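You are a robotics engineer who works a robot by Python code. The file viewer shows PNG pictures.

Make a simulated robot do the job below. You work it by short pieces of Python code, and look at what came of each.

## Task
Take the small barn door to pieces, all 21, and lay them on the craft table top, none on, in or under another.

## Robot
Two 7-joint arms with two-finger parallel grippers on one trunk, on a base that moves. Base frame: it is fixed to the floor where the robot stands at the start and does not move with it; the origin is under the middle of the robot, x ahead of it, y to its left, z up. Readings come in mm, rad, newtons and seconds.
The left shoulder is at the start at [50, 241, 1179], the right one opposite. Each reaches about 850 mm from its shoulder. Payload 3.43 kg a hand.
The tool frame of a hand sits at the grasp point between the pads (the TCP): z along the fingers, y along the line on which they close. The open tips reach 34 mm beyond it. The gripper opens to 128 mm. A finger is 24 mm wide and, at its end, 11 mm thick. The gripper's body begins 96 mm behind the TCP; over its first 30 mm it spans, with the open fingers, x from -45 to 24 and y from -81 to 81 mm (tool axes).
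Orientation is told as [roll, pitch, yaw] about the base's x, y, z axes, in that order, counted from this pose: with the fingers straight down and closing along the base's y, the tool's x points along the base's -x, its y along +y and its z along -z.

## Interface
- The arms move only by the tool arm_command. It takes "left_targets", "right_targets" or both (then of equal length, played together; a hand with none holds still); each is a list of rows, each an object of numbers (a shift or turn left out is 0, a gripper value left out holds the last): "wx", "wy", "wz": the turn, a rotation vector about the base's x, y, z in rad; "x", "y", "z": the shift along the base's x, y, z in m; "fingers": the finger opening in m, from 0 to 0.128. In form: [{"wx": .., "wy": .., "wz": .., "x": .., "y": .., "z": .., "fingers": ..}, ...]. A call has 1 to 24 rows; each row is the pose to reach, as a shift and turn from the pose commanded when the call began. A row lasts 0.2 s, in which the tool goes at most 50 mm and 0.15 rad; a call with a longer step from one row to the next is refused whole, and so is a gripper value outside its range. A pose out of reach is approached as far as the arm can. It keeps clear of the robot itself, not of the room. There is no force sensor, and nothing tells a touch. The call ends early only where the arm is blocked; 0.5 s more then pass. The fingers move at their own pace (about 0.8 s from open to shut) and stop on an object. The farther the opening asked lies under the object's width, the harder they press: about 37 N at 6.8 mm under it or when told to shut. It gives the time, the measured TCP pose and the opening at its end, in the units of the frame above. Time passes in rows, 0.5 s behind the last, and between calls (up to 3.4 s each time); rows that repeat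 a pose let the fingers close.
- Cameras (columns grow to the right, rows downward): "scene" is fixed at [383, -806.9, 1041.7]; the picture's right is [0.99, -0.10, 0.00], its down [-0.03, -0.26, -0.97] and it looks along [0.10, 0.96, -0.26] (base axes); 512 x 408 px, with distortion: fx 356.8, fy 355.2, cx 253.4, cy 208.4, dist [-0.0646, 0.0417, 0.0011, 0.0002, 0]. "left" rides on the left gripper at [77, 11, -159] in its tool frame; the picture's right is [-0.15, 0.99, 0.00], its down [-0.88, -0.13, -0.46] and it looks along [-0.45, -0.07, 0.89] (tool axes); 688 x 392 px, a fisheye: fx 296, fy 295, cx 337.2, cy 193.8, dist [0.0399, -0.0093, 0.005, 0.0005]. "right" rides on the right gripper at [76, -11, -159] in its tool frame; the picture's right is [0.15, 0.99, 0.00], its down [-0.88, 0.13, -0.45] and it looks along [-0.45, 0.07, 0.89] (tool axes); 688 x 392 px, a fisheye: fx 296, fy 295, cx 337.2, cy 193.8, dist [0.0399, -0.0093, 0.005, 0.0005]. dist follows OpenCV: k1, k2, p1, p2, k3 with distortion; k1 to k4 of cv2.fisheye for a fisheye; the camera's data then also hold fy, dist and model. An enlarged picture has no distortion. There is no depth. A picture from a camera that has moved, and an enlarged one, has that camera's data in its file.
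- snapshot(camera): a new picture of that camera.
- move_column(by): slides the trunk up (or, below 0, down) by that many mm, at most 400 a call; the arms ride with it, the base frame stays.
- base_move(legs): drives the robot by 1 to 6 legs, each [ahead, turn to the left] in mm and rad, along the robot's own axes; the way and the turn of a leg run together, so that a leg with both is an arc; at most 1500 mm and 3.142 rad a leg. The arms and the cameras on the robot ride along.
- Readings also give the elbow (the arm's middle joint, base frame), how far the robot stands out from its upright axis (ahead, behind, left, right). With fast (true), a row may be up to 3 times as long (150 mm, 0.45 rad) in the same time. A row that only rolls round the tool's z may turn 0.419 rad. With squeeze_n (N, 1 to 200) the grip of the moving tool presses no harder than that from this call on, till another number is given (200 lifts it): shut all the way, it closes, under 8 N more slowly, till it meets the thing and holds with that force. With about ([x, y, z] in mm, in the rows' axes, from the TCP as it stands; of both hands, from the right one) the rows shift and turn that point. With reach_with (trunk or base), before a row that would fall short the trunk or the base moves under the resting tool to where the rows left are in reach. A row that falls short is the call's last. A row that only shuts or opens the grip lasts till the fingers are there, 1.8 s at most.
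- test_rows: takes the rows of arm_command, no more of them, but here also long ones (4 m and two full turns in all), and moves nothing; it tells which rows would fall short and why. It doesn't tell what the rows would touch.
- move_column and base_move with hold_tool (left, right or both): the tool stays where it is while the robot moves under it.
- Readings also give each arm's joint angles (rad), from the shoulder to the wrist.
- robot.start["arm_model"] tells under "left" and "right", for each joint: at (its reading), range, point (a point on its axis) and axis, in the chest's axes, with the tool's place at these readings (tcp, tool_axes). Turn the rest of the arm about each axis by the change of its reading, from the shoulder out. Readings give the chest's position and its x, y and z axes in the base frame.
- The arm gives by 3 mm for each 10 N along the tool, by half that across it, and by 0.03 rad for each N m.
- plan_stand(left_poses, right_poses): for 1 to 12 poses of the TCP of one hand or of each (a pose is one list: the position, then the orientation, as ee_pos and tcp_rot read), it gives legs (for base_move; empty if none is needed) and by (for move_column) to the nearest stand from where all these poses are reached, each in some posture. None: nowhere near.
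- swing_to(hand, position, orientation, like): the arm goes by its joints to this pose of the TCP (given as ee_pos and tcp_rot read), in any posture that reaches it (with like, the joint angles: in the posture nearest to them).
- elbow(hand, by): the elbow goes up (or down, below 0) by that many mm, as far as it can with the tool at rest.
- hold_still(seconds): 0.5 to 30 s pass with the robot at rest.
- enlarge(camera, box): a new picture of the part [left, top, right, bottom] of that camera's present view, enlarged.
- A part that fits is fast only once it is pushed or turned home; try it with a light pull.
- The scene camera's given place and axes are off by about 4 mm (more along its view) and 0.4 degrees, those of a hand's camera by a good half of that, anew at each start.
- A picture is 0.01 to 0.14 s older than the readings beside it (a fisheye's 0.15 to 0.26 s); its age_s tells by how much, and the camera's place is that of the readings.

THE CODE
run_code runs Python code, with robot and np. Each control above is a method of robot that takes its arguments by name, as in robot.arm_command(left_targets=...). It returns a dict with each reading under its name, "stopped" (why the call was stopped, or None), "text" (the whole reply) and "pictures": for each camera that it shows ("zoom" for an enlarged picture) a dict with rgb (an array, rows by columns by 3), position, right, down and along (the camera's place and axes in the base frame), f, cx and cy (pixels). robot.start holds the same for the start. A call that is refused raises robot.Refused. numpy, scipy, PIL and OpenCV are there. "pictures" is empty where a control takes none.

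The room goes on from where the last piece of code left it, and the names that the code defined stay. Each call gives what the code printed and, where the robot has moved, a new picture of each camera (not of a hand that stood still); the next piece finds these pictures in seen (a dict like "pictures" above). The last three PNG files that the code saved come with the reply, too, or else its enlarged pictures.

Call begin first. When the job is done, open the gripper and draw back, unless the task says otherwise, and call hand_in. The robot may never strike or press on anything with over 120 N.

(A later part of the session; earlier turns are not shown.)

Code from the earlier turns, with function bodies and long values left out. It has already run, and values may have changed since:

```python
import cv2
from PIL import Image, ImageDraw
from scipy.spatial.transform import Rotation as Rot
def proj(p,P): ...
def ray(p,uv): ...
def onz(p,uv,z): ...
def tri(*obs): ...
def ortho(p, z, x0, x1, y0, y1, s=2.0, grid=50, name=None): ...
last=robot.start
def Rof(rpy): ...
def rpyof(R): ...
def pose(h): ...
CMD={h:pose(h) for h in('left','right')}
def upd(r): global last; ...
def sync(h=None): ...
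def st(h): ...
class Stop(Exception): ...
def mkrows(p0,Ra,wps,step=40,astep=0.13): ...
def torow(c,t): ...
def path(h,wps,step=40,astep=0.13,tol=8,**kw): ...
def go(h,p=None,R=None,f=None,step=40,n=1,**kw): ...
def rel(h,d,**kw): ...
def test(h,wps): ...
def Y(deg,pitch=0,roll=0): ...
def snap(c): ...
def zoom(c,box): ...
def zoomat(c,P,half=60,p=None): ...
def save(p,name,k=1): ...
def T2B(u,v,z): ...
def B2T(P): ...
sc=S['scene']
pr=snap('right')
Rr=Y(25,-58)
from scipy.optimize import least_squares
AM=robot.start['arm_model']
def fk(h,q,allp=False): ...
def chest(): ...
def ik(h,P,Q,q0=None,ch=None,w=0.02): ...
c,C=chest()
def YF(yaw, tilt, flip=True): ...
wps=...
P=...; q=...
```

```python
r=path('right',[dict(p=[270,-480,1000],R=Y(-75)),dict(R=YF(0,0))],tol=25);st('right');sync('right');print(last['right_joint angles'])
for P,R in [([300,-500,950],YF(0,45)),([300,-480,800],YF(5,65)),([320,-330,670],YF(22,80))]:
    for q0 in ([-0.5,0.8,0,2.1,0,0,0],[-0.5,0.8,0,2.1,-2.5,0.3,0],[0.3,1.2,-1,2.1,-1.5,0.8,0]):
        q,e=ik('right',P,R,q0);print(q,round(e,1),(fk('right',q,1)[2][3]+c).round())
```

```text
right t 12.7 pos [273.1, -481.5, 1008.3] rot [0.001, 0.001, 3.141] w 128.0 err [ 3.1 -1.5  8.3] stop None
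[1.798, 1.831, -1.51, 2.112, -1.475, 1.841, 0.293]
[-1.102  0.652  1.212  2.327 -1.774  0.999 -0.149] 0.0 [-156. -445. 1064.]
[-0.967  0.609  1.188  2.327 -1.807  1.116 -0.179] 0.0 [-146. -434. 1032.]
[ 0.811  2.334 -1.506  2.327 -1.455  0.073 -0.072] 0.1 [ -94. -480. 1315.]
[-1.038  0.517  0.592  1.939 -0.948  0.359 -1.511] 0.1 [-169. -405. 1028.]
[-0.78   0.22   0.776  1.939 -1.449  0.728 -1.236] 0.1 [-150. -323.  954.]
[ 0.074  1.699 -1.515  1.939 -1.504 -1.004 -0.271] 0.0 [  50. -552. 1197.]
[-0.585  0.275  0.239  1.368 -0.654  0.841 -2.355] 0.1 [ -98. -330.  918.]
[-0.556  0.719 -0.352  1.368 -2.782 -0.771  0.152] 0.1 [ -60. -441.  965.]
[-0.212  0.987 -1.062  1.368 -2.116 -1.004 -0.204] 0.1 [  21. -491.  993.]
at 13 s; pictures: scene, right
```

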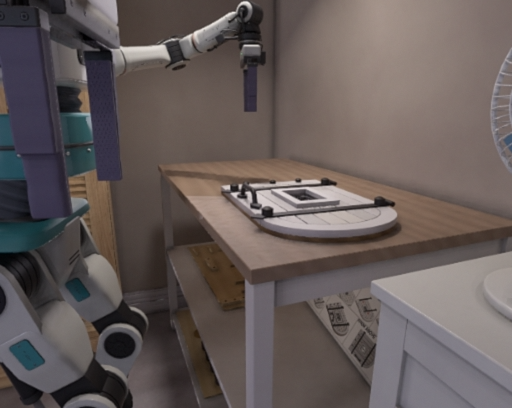

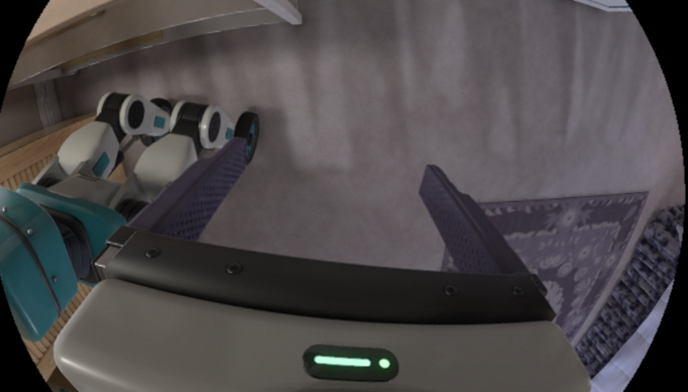

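```python
def swing(h,P,R,like=None):
    kw={} if like is None else dict(like=[float(x) for x in like])
    r=upd(robot.swing_to(hand=h,position=[float(x) for x in P],orientation=[float(x) for x in rpyof(R)],**kw));sync(h);return r
r=swing('right',[280,-520,830],YF(5,60),[0.2,1.7,-1.5,2.0,-1.5,-0.8,-0.2]);print(r['text'])
test('right',[dict(p=[290,-440,720],R=YF(15,75)),dict(p=[320,-330,670],R=YF(22,80))])
```

```text
time: 16.8
left_ee_pos: [487.6, 296.3, 1078.3]
left_tcp_rot: [-0.001, -0.002, 0.0]
left_gripper_width: 127.8
left_joint angles: [1.817, 0.883, -1.477, 1.557, -1.414, 1.855, -2.436]
left_elbow: [256.9, 466.6, 1229.4]
right_ee_pos: [279.0, -519.8, 829.8]
right_tcp_rot: [-0.005, 1.051, -3.062]
right_gripper_width: 128.0
right_joint angles: [0.126, 1.871, -1.58, 1.955, -1.604, -0.929, -0.089]
right_elbow: [41.8, -540.5, 1244.3]
trunk travel left (down, up): [-346.0, 56.0]
robot x, y, heading: [-3.8, 0.1, -0.002]
stands out: [535.0, 280.0, 532.0, 609.0]
chest position: [-0.3, 0.6, 1173.4]
chest axes: [[1.0, 0.0, 0.0], [0.0, 1.0, 0.0], [0.0, 0.0, 1.0]]
every row is in reach
at 17 s; pictures: scene, right
```

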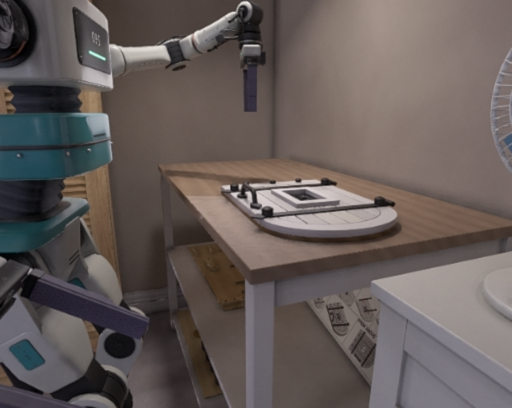

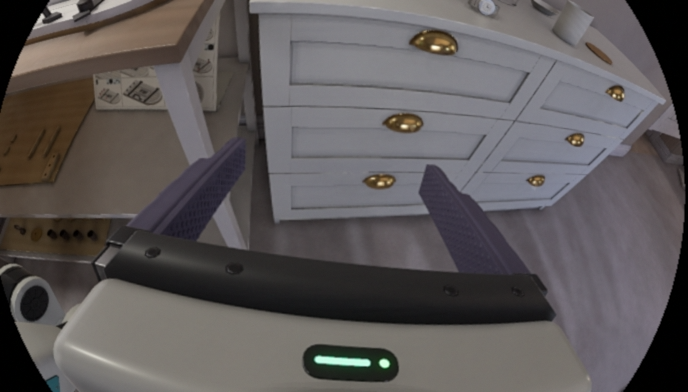

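```python
r=path('right',[dict(p=[290,-440,720],R=YF(15,75)),dict(p=[315,-330,660],R=YF(22,82))],tol=20);st('right');sync('right')
z=zoomat('right',T2B(430,250,600),95);save(z,'a.png',1.8)
```

```text
right t 19.0 pos [318.2, -331.0, 657.1] rot [0.029, 1.43, -2.726] w 128.0 err [ 3.2 -1.  -2.9] stop None
at 19 s; pictures: scene, right, a.png
```

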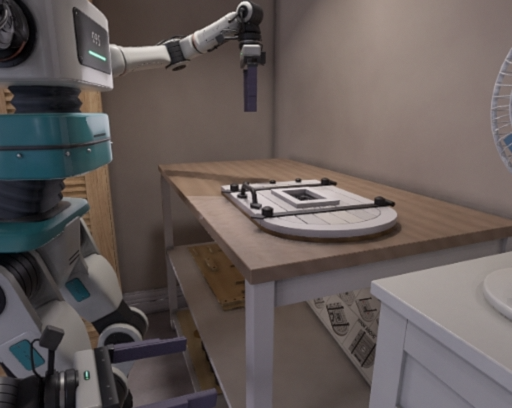

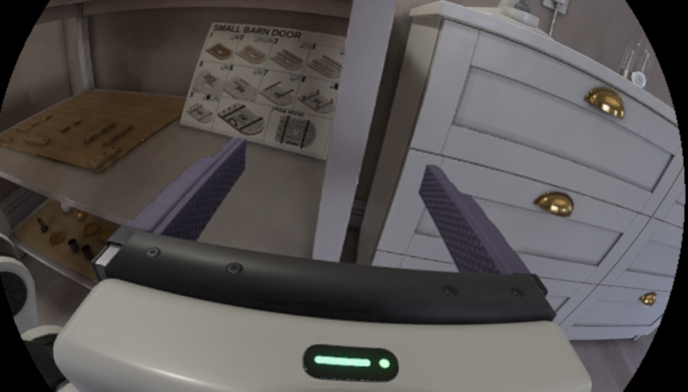

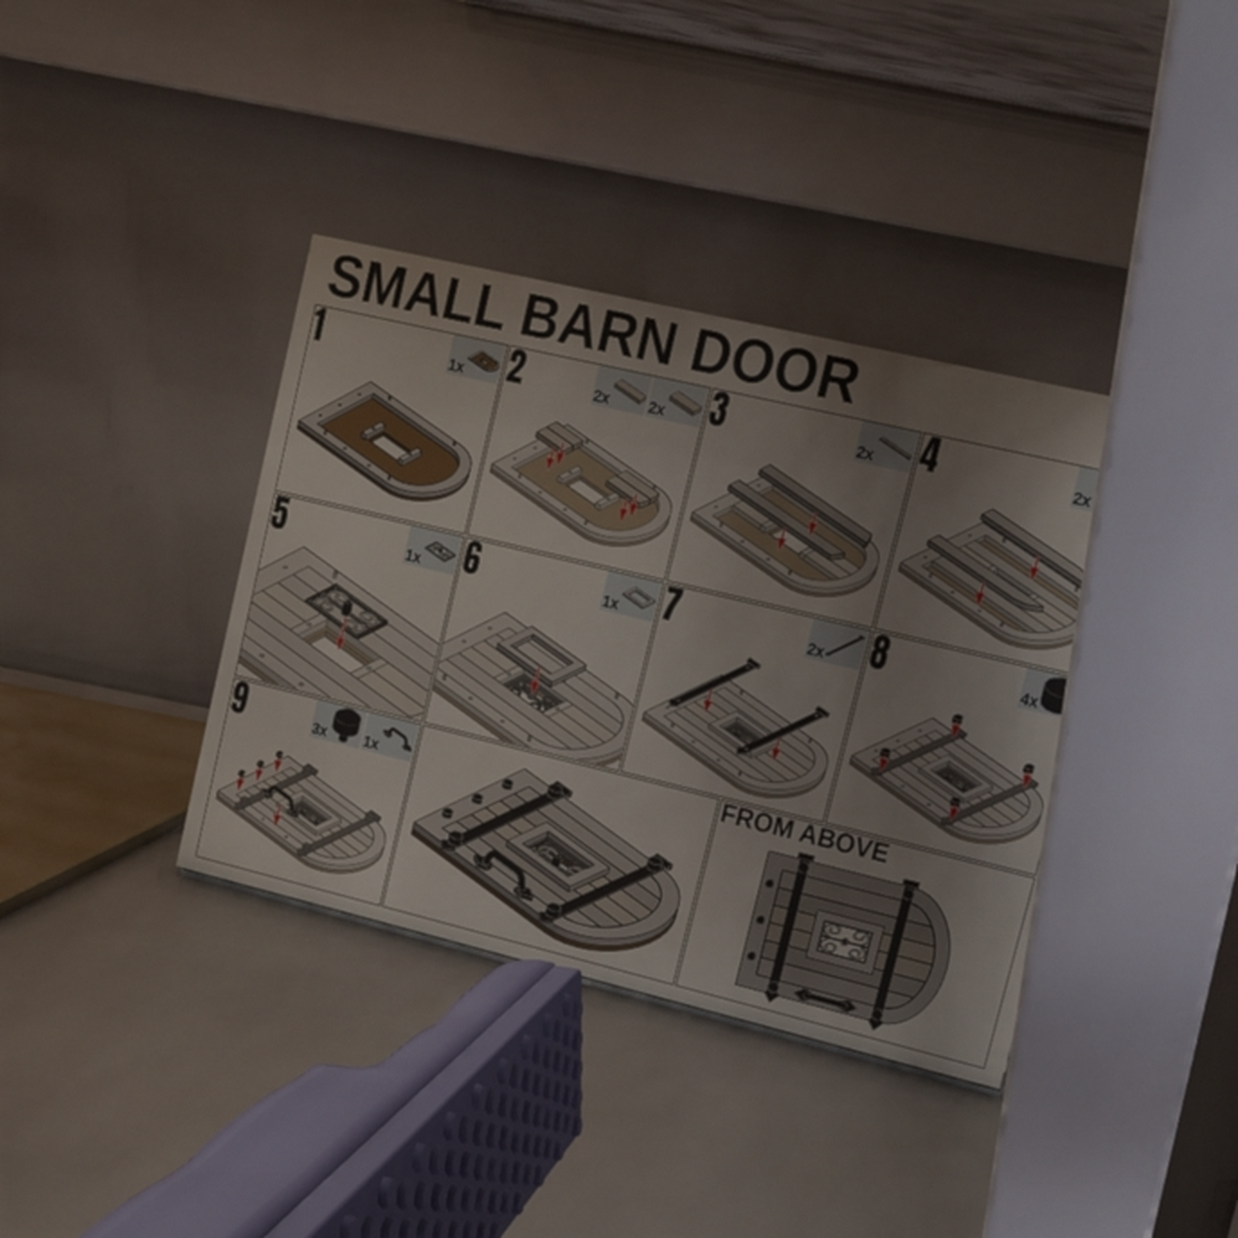

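```python
r=path('right',[dict(p=[318,-262,660],R=YF(18,82))],tol=20);st('right');sync('right')
p=snap('right');save(p,'c.png',2)
```

```text
right t 19.9 pos [317.0, -260.5, 660.6] rot [0.048, 1.429, -2.784] w 128.0 err [-1.   1.5  0.6] stop None
at 20 s; pictures: scene, right, c.png
```

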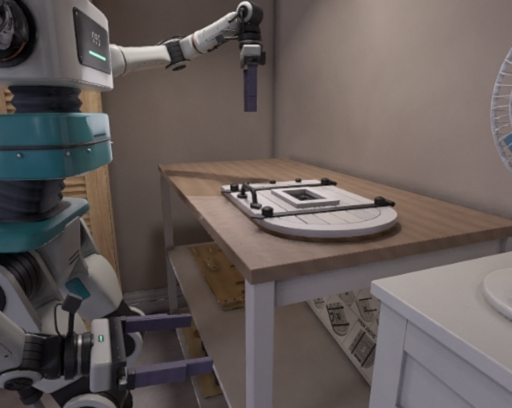

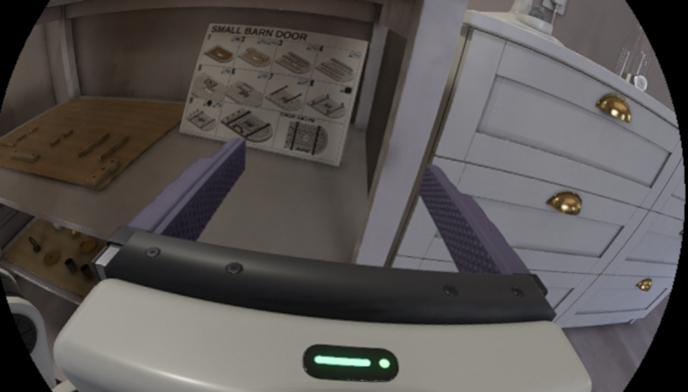

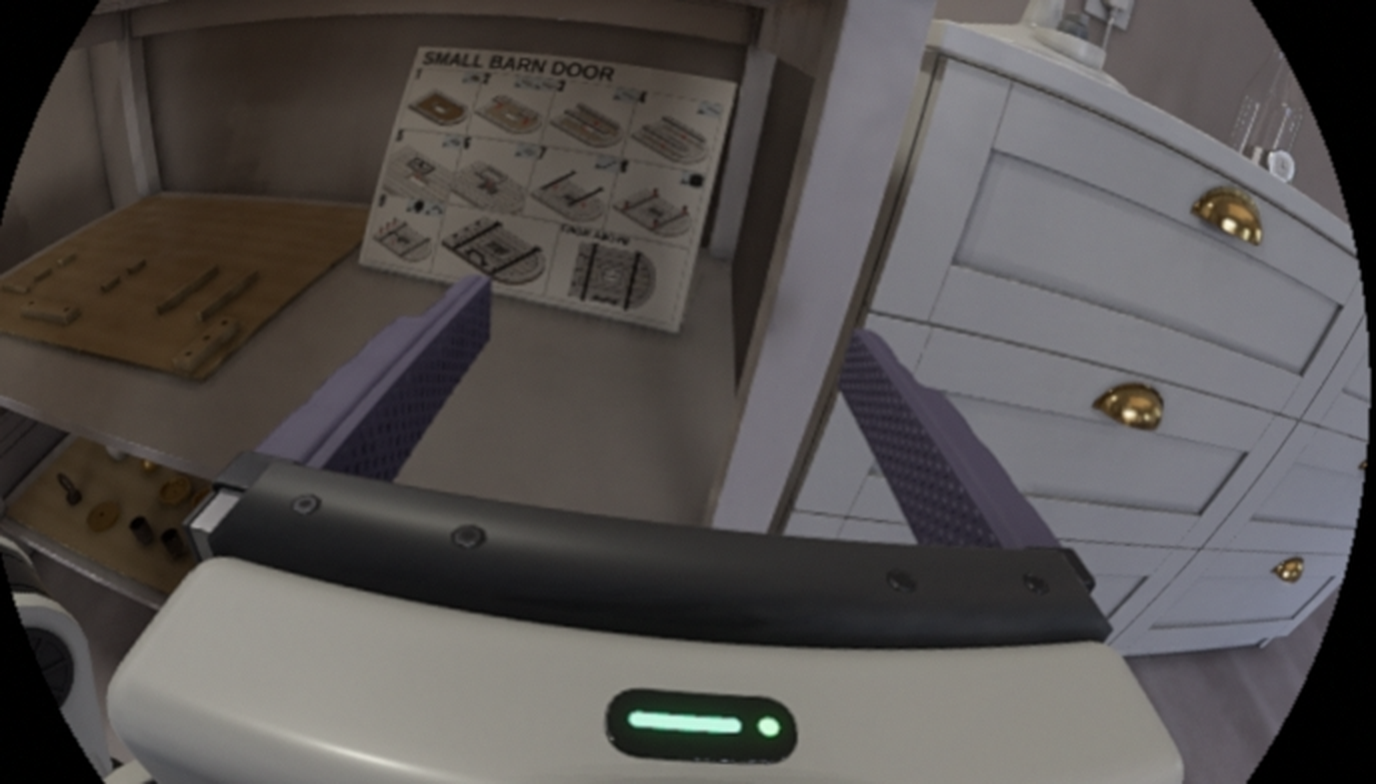

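```python
def br(z,g=2.0): return np.clip(z['rgb'].astype(float)*g,0,255).astype(np.uint8)
a=zoom('right',[192,25,287,120]);save(br(a),'a.png',2)
b=zoom('right',[268,35,368,135]);save(br(b),'b.png',2)
d=zoom('right',[180,70,270,160]);save(br(d),'c.png',2)
```

```text
at 20 s; pictures: a.png, b.png, c.png
```

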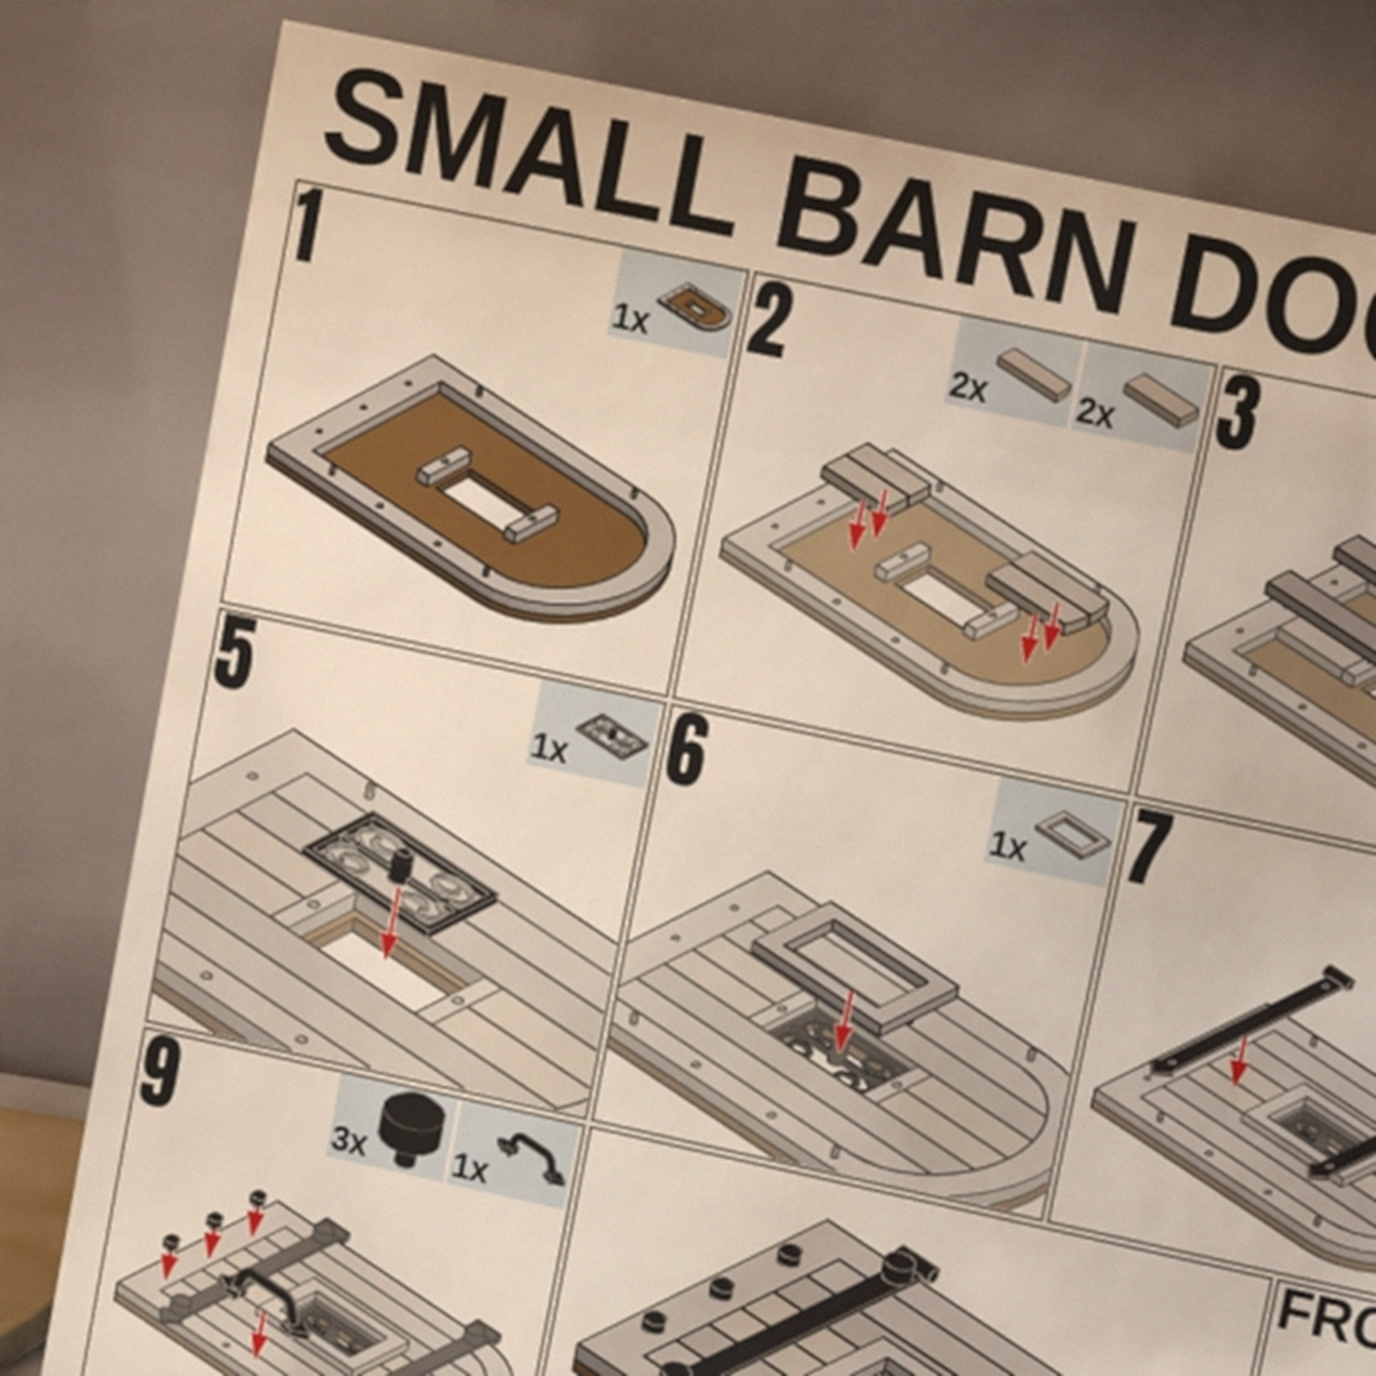

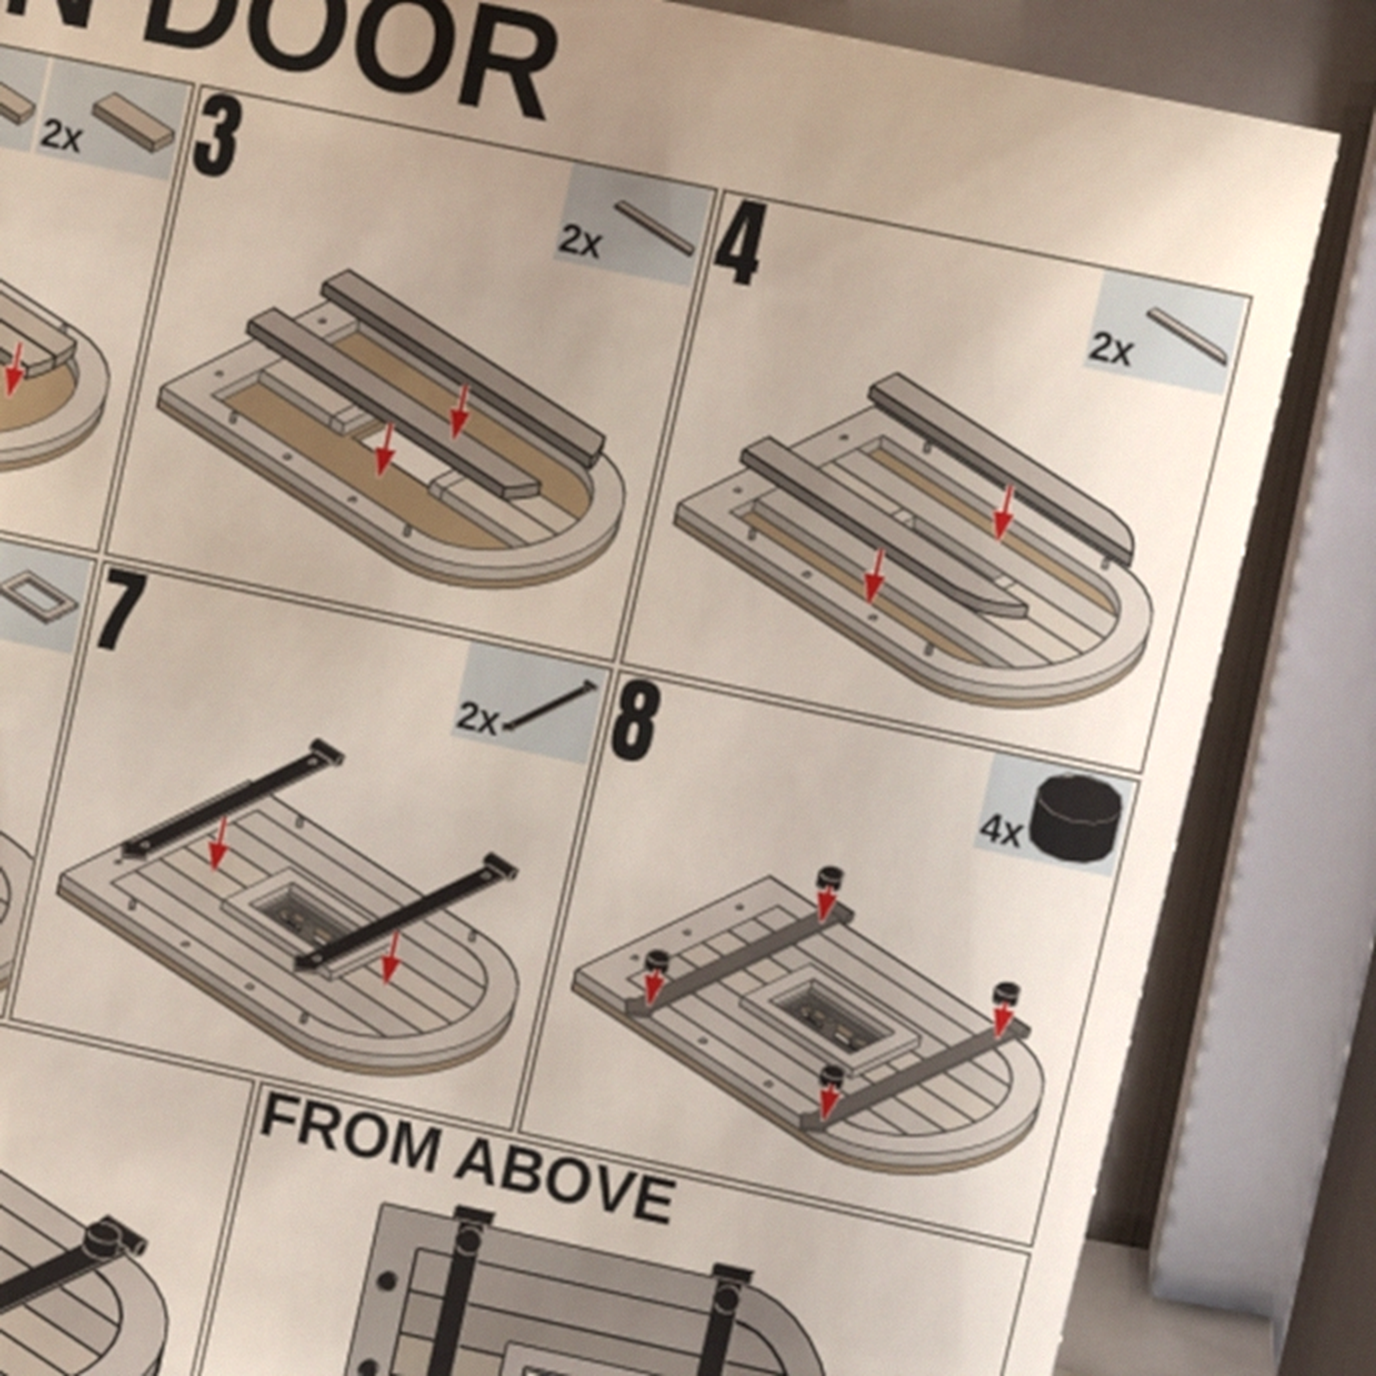

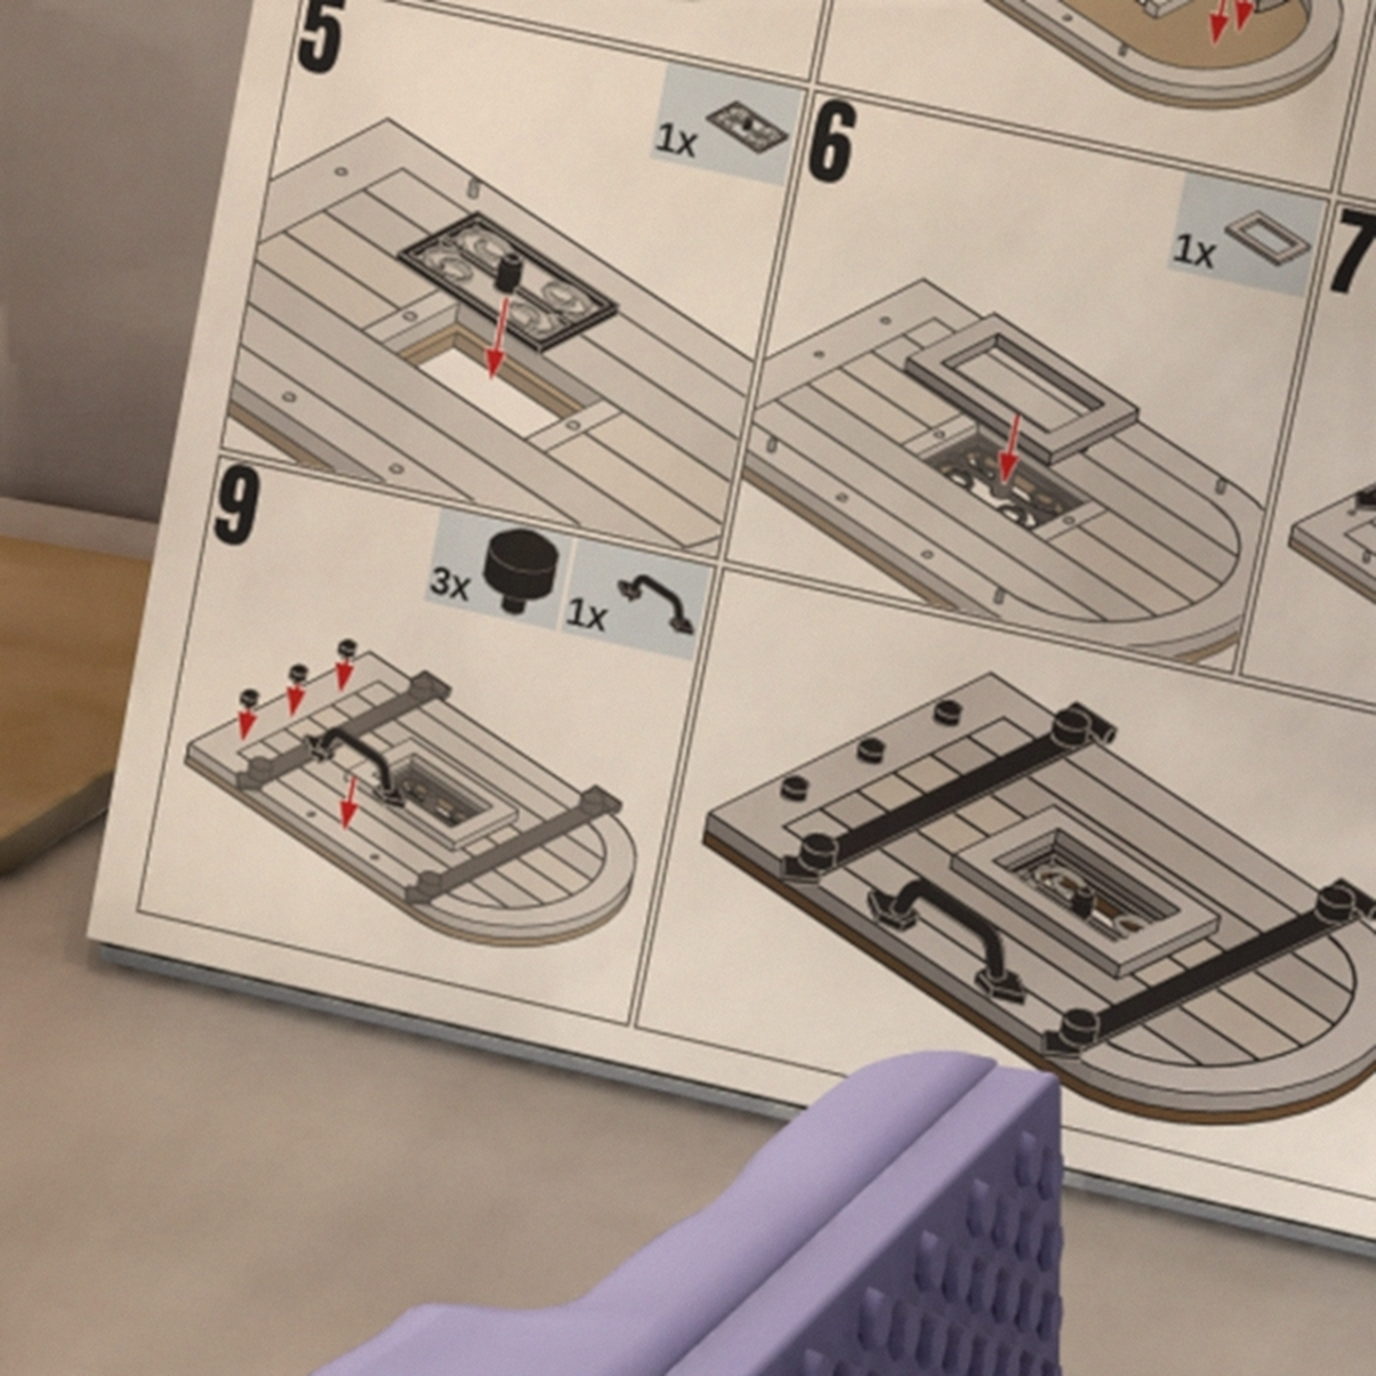

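```python
print('left knee',tri((sc,(121,342)),(pr,(522,111))))
print('right knee',tri((sc,(88,425)),(pr,(450,63))))
print('knee front',tri((sc,(147,325)),(pr,(535,143))))
r=path('right',[dict(p=[300,-340,660],R=YF(20,82)),dict(p=[280,-450,720],R=YF(15,75)),dict(p=[280,-520,830],R=YF(5,60))],tol=20);sync('right')
r=swing('right',[273,-481,1020],YF(0,0),[1.798, 1.831, -1.51, 2.112, -1.475, 1.841, 0.293]);print(r['text'])
```

```text
left knee (array([104.422,  55.996, 438.312]), [2.5, 2.5])
right knee (array([  95.116, -184.332,  408.324]), [0.1, 0.1])
knee front (array([154.11 , 172.148, 414.417]), [0.2, 0.2])
time: 26.9
left_ee_pos: [485.9, 297.5, 1077.1]
left_tcp_rot: [0.001, -0.001, 0.001]
left_gripper_width: 127.8
left_joint angles: [1.838, 0.878, -1.485, 1.545, -1.401, 1.864, -2.44]
left_elbow: [253.8, 467.6, 1222.4]
right_ee_pos: [271.5, -481.4, 1018.4]
right_tcp_rot: [0.001, -0.003, -3.141]
right_gripper_width: 128.0
right_joint angles: [1.674, 1.813, -1.342, 2.094, -1.422, 1.871, 0.3]
right_elbow: [-7.9, -544.1, 1159.8]
trunk travel left (down, up): [-336.0, 65.0]
robot x, y, heading: [-3.8, 0.1, -0.002]
stands out: [534.0, 280.0, 531.0, 604.0]
chest position: [0.3, 0.6, 1164.2]
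chest axes: [[1.0, 0.0, 0.0006], [0.0, 1.0, -0.0001], [-0.0006, 0.0001, 1.0]]
at 27 s; pictures: scene, right
```

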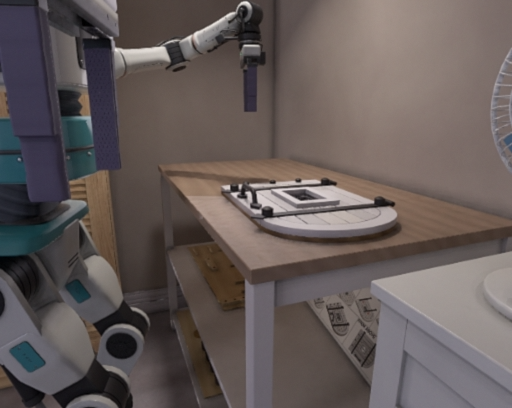

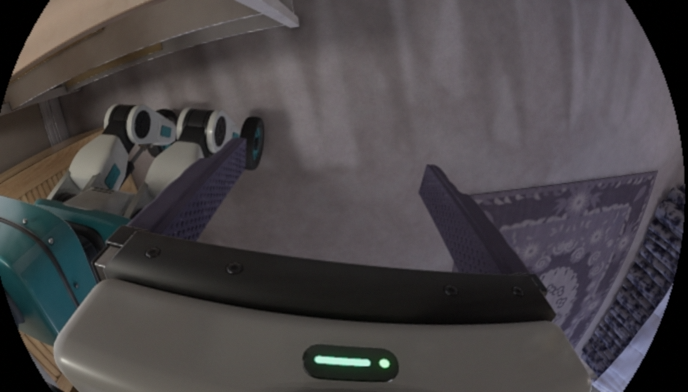

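```python
r=path('right',[dict(p=[320,-330,1060],R=Y(-100))],tol=20);sync('right')
r=upd(robot.move_column(by=15))
r=upd(robot.base_move(legs=[[0,0.264],[90,0]]));sync();print(r['text'])
print(B2T(list(last['robot x, y, heading'][:2])+[0]))
```

```text
time: 35.2
left_ee_pos: [438.8, 430.6, 1093.4]
left_tcp_rot: [-0.001, 0.0, 0.276]
left_gripper_width: 127.8
left_joint angles: [1.843, 0.874, -1.482, 1.543, -1.398, 1.871, -2.44]
left_elbow: [170.1, 532.9, 1237.2]
right_ee_pos: [446.7, -215.1, 1078.7]
right_tcp_rot: [0.0, 0.005, -1.468]
right_gripper_width: 128.0
right_joint angles: [1.752, 1.337, -1.26, 2.189, -1.236, 1.934, -0.48]
right_elbow: [327.9, -465.8, 1201.0]
trunk travel left (down, up): [-349.0, 52.0]
robot x, y, heading: [48.6, 13.4, 0.272]
stands out: [534.0, 280.0, 531.0, 603.0]
chest position: [49.4, 14.3, 1177.0]
chest axes: [[0.9629, 0.2697, 0.0], [-0.2697, 0.9629, 0.0], [0.0, 0.0, 1.0]]
stopped in leg 2: the robot was blocked (the scanner: something stands in the base's way); the commanded pose is now the measured one
[-278.509  418.752    0.   ]
at 35 s; pictures: scene, right, left
```

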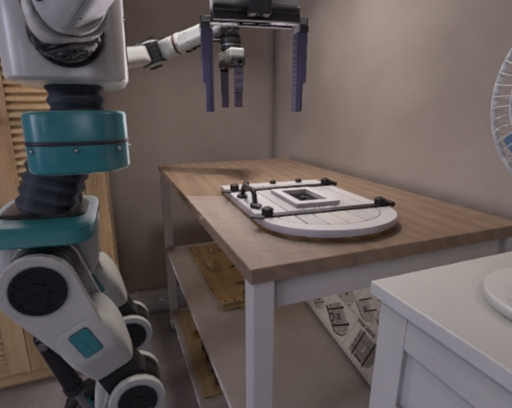

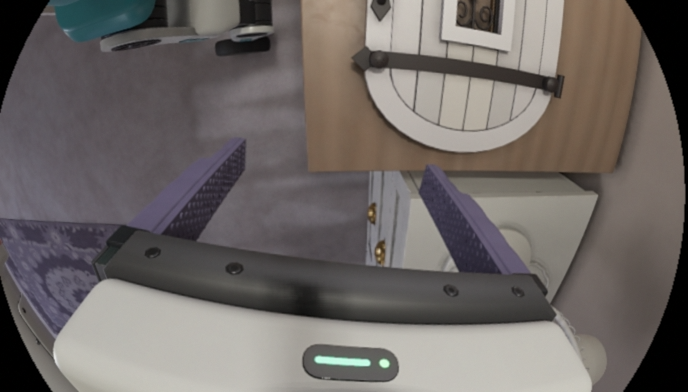

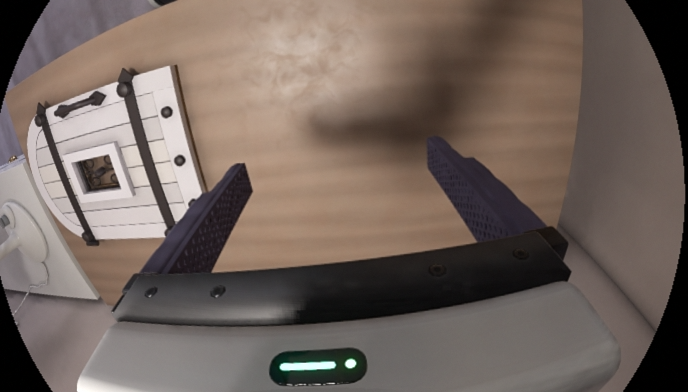

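```python
def orthoT(p,z,u0,u1,v0,v1,s=2.,grid=50,name=None,F=None,gain=1):
    F=F or T2B
    us=u1-(np.arange(int((u1-u0)*s))+.5)/s; vs=v1-(np.arange(int((v1-v0)*s))+.5)/s
    U,V=np.meshgrid(us,vs,indexing='ij')
    o=F(0,0,z);eu=F(1,0,z)-o;ev=F(0,1,z)-o
    uv=proj(p,o+U.reshape(-1,1)*eu+V.reshape(-1,1)*ev).reshape(U.shape+(2,)).astype(np.float32)
    im=cv2.remap(np.ascontiguousarray(p['rgb']),uv[...,0],uv[...,1],cv2.INTER_CUBIC)
    if gain!=1: im=np.clip(im*float(gain),0,255).astype(np.uint8)
    if grid:
        I=Image.fromarray(im);D=ImageDraw.Draw(I,'RGBA')
        for x in range(int(np.ceil(u0/grid))*grid,int(u1)+1,grid):
            D.line([(0,(u1-x)*s),(I.width,(u1-x)*s)],fill=(0,200,255,80));D.text((2,(u1-x)*s),str(x),fill=(255,0,0))
        for y in range(int(np.ceil(v0/grid))*grid,int(v1)+1,grid):
            D.line([((v1-y)*s,0),((v1-y)*s,I.height)],fill=(0,200,255,80));D.text(((v1-y)*s+2,2),str(y),fill=(255,0,0))
        im=np.array(I)
    if name: Image.fromarray(im).save(name)
    return im
def fine(h,P,R,f=None,tol=0.8,it=3,step=40):
    # free-air move with correction from readings
    go(h,P,R,f,step=step,tol=25)
    for i in range(it):
        p,Q=pose(h)
        if np.linalg.norm(p-P)<tol and Rot.from_matrix(Q@R.T).magnitude()<0.006: break
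        sync(h);go(h,P,R,tol=25)
    CMD[h]=(np.array(P,float),R)
fine('right',T2B(190,290,1070),Y(5));st('right');print(last['right_joint angles'])
v1=zoom('right',[170,0,530,280]);save(v1,'a.png',1.6)
orthoT(v1,842,40,440,30,560,2.4,50,'b.png');
```

```text
right t 39.8 pos [535.4, 9.5, 1069.3] rot [0.001, 0.0, 0.093] w 128.0 err [ 0.932 -0.794 -0.7  ] stop None
[1.806, 0.555, -1.48, 1.625, -1.354, 1.768, -1.861]
at 40 s; pictures: scene, right, a.png, b.png
```

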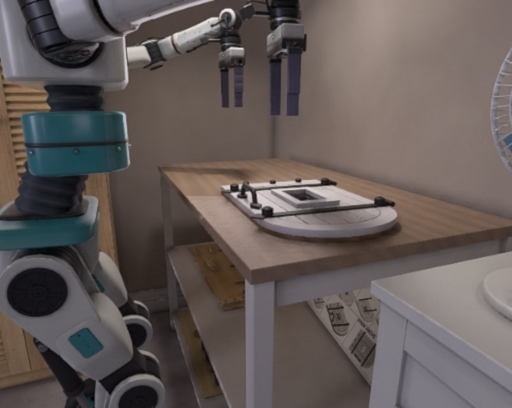

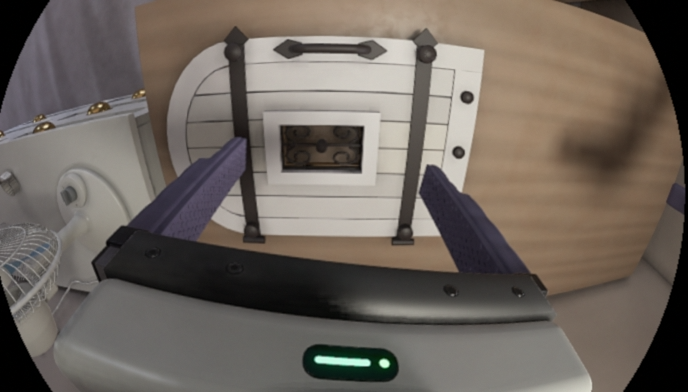

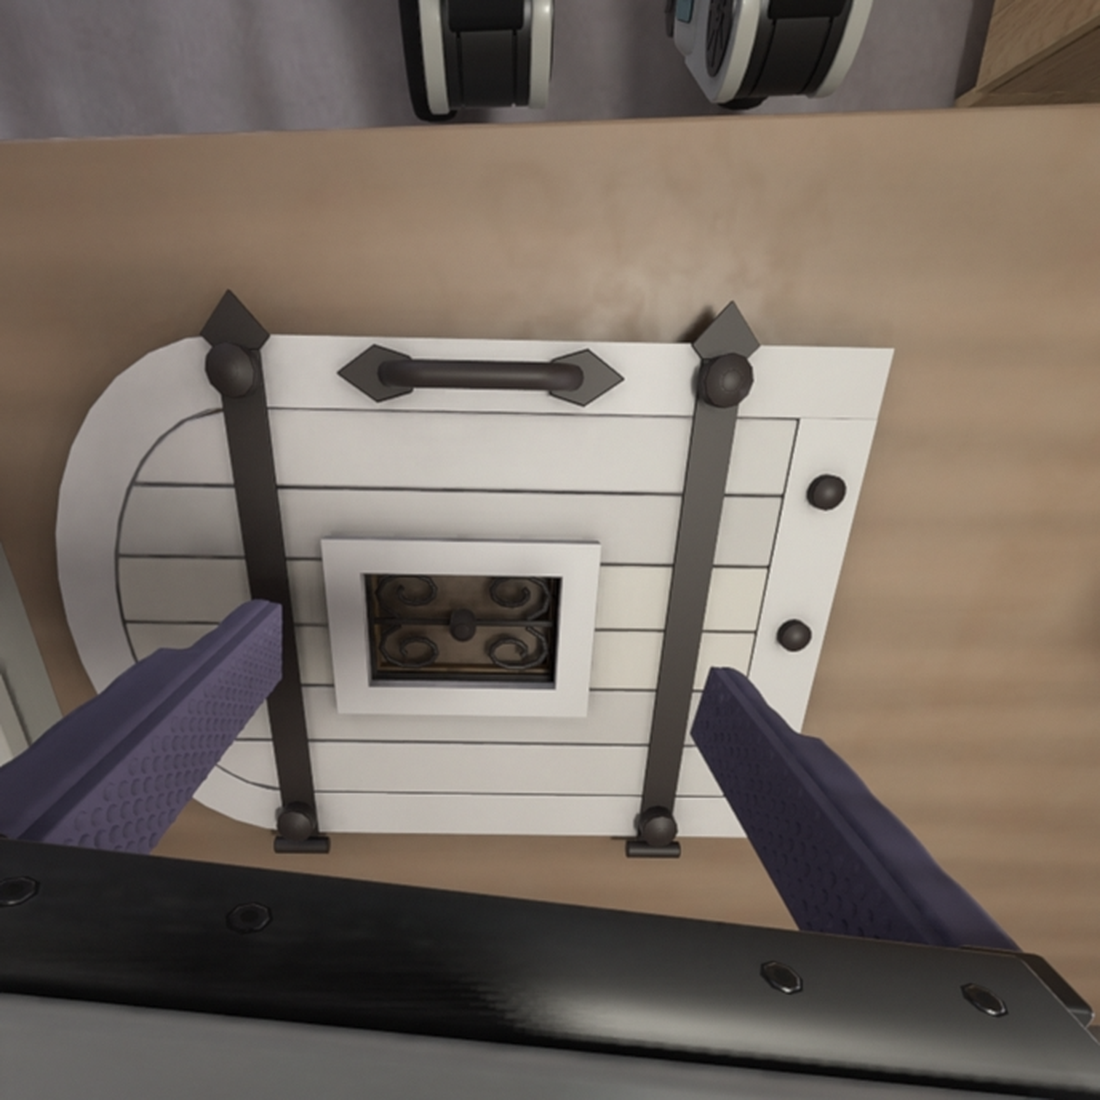

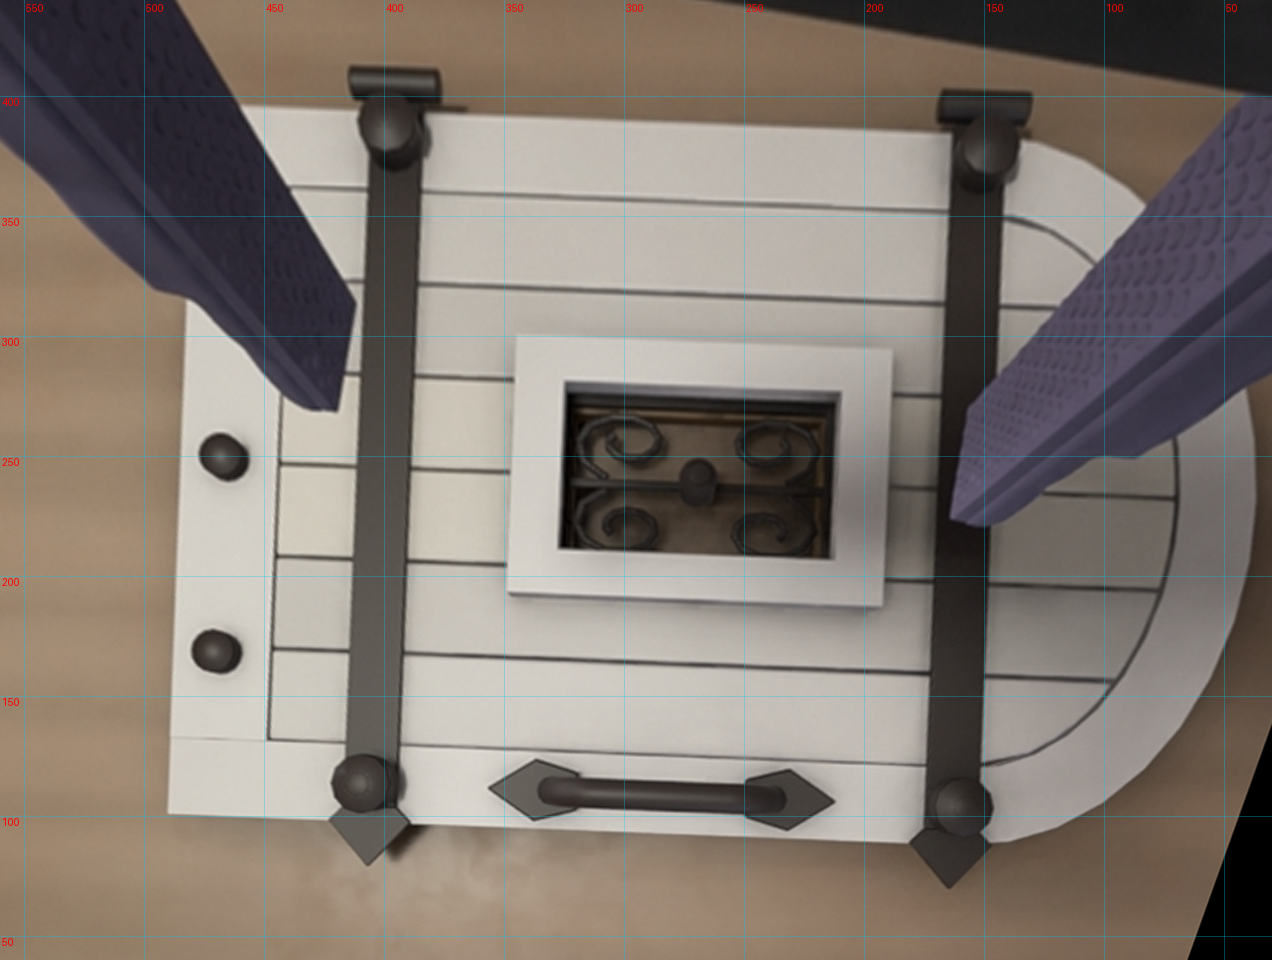

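```python
VIEWS=[]
def view(h,P,half=150,tag=''):
    r=upd(robot.hold_still(seconds=0.6))
    z=zoomat(h,P,half);z=dict(z);z['hand']=h;z['tcp']=pose(h);return z
C0=T2B(240,290,842)
v1=view('right',C0,170);VIEWS.append(v1)
for (u,v,z,yaw) in [(170,330,1010,15),(200,220,1020,-30),(240,300,1030,-75),(270,320,1030,-120),(280,250,1030,-165),(250,190,1040,-200)]:
    go('right',T2B(u,v,z),Y(yaw),tol=25);sync('right')
    VIEWS.append(view('right',C0,170));st('right')
ims=[orthoT(v,842,60,420,30,510,1.0,50) for v in VIEWS]
save(np.vstack([np.hstack(ims[:4]),np.hstack(ims[4:]+[ims[0]*0])]),'a.png')
```

```text
right t 41.8 pos [503.9, 42.3, 1010.5] rot [0.003, -0.002, 0.267] w 128.0 err [-0.1  0.4 -0.2] stop None
right t 44.2 pos [566.0, -52.4, 1019.8] rot [-0.005, -0.005, -0.527] w 128.0 err [-0.1  0.  -0.1] stop None
right t 46.6 pos [578.9, 34.9, 1028.5] rot [0.002, 0.006, -1.301] w 128.0 err [-0.2 -0.1 -0.2] stop None
right t 49.0 pos [604.4, 56.7, 1029.8] rot [0.0, -0.008, -2.096] w 128.0 err [-0.1  0.1 -0.2] stop None
right t 51.2 pos [629.4, -3.4, 1032.1] rot [-0.001, 0.0, -2.869] w 128.0 err [0.  0.1 0. ] stop None
right t 53.2 pos [619.5, -70.1, 1038.3] rot [0.004, 0.005, 2.792] w 128.0 err [-0.1  0.3 -0.2] stop None
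at 53 s; pictures: scene, right, a.png
```

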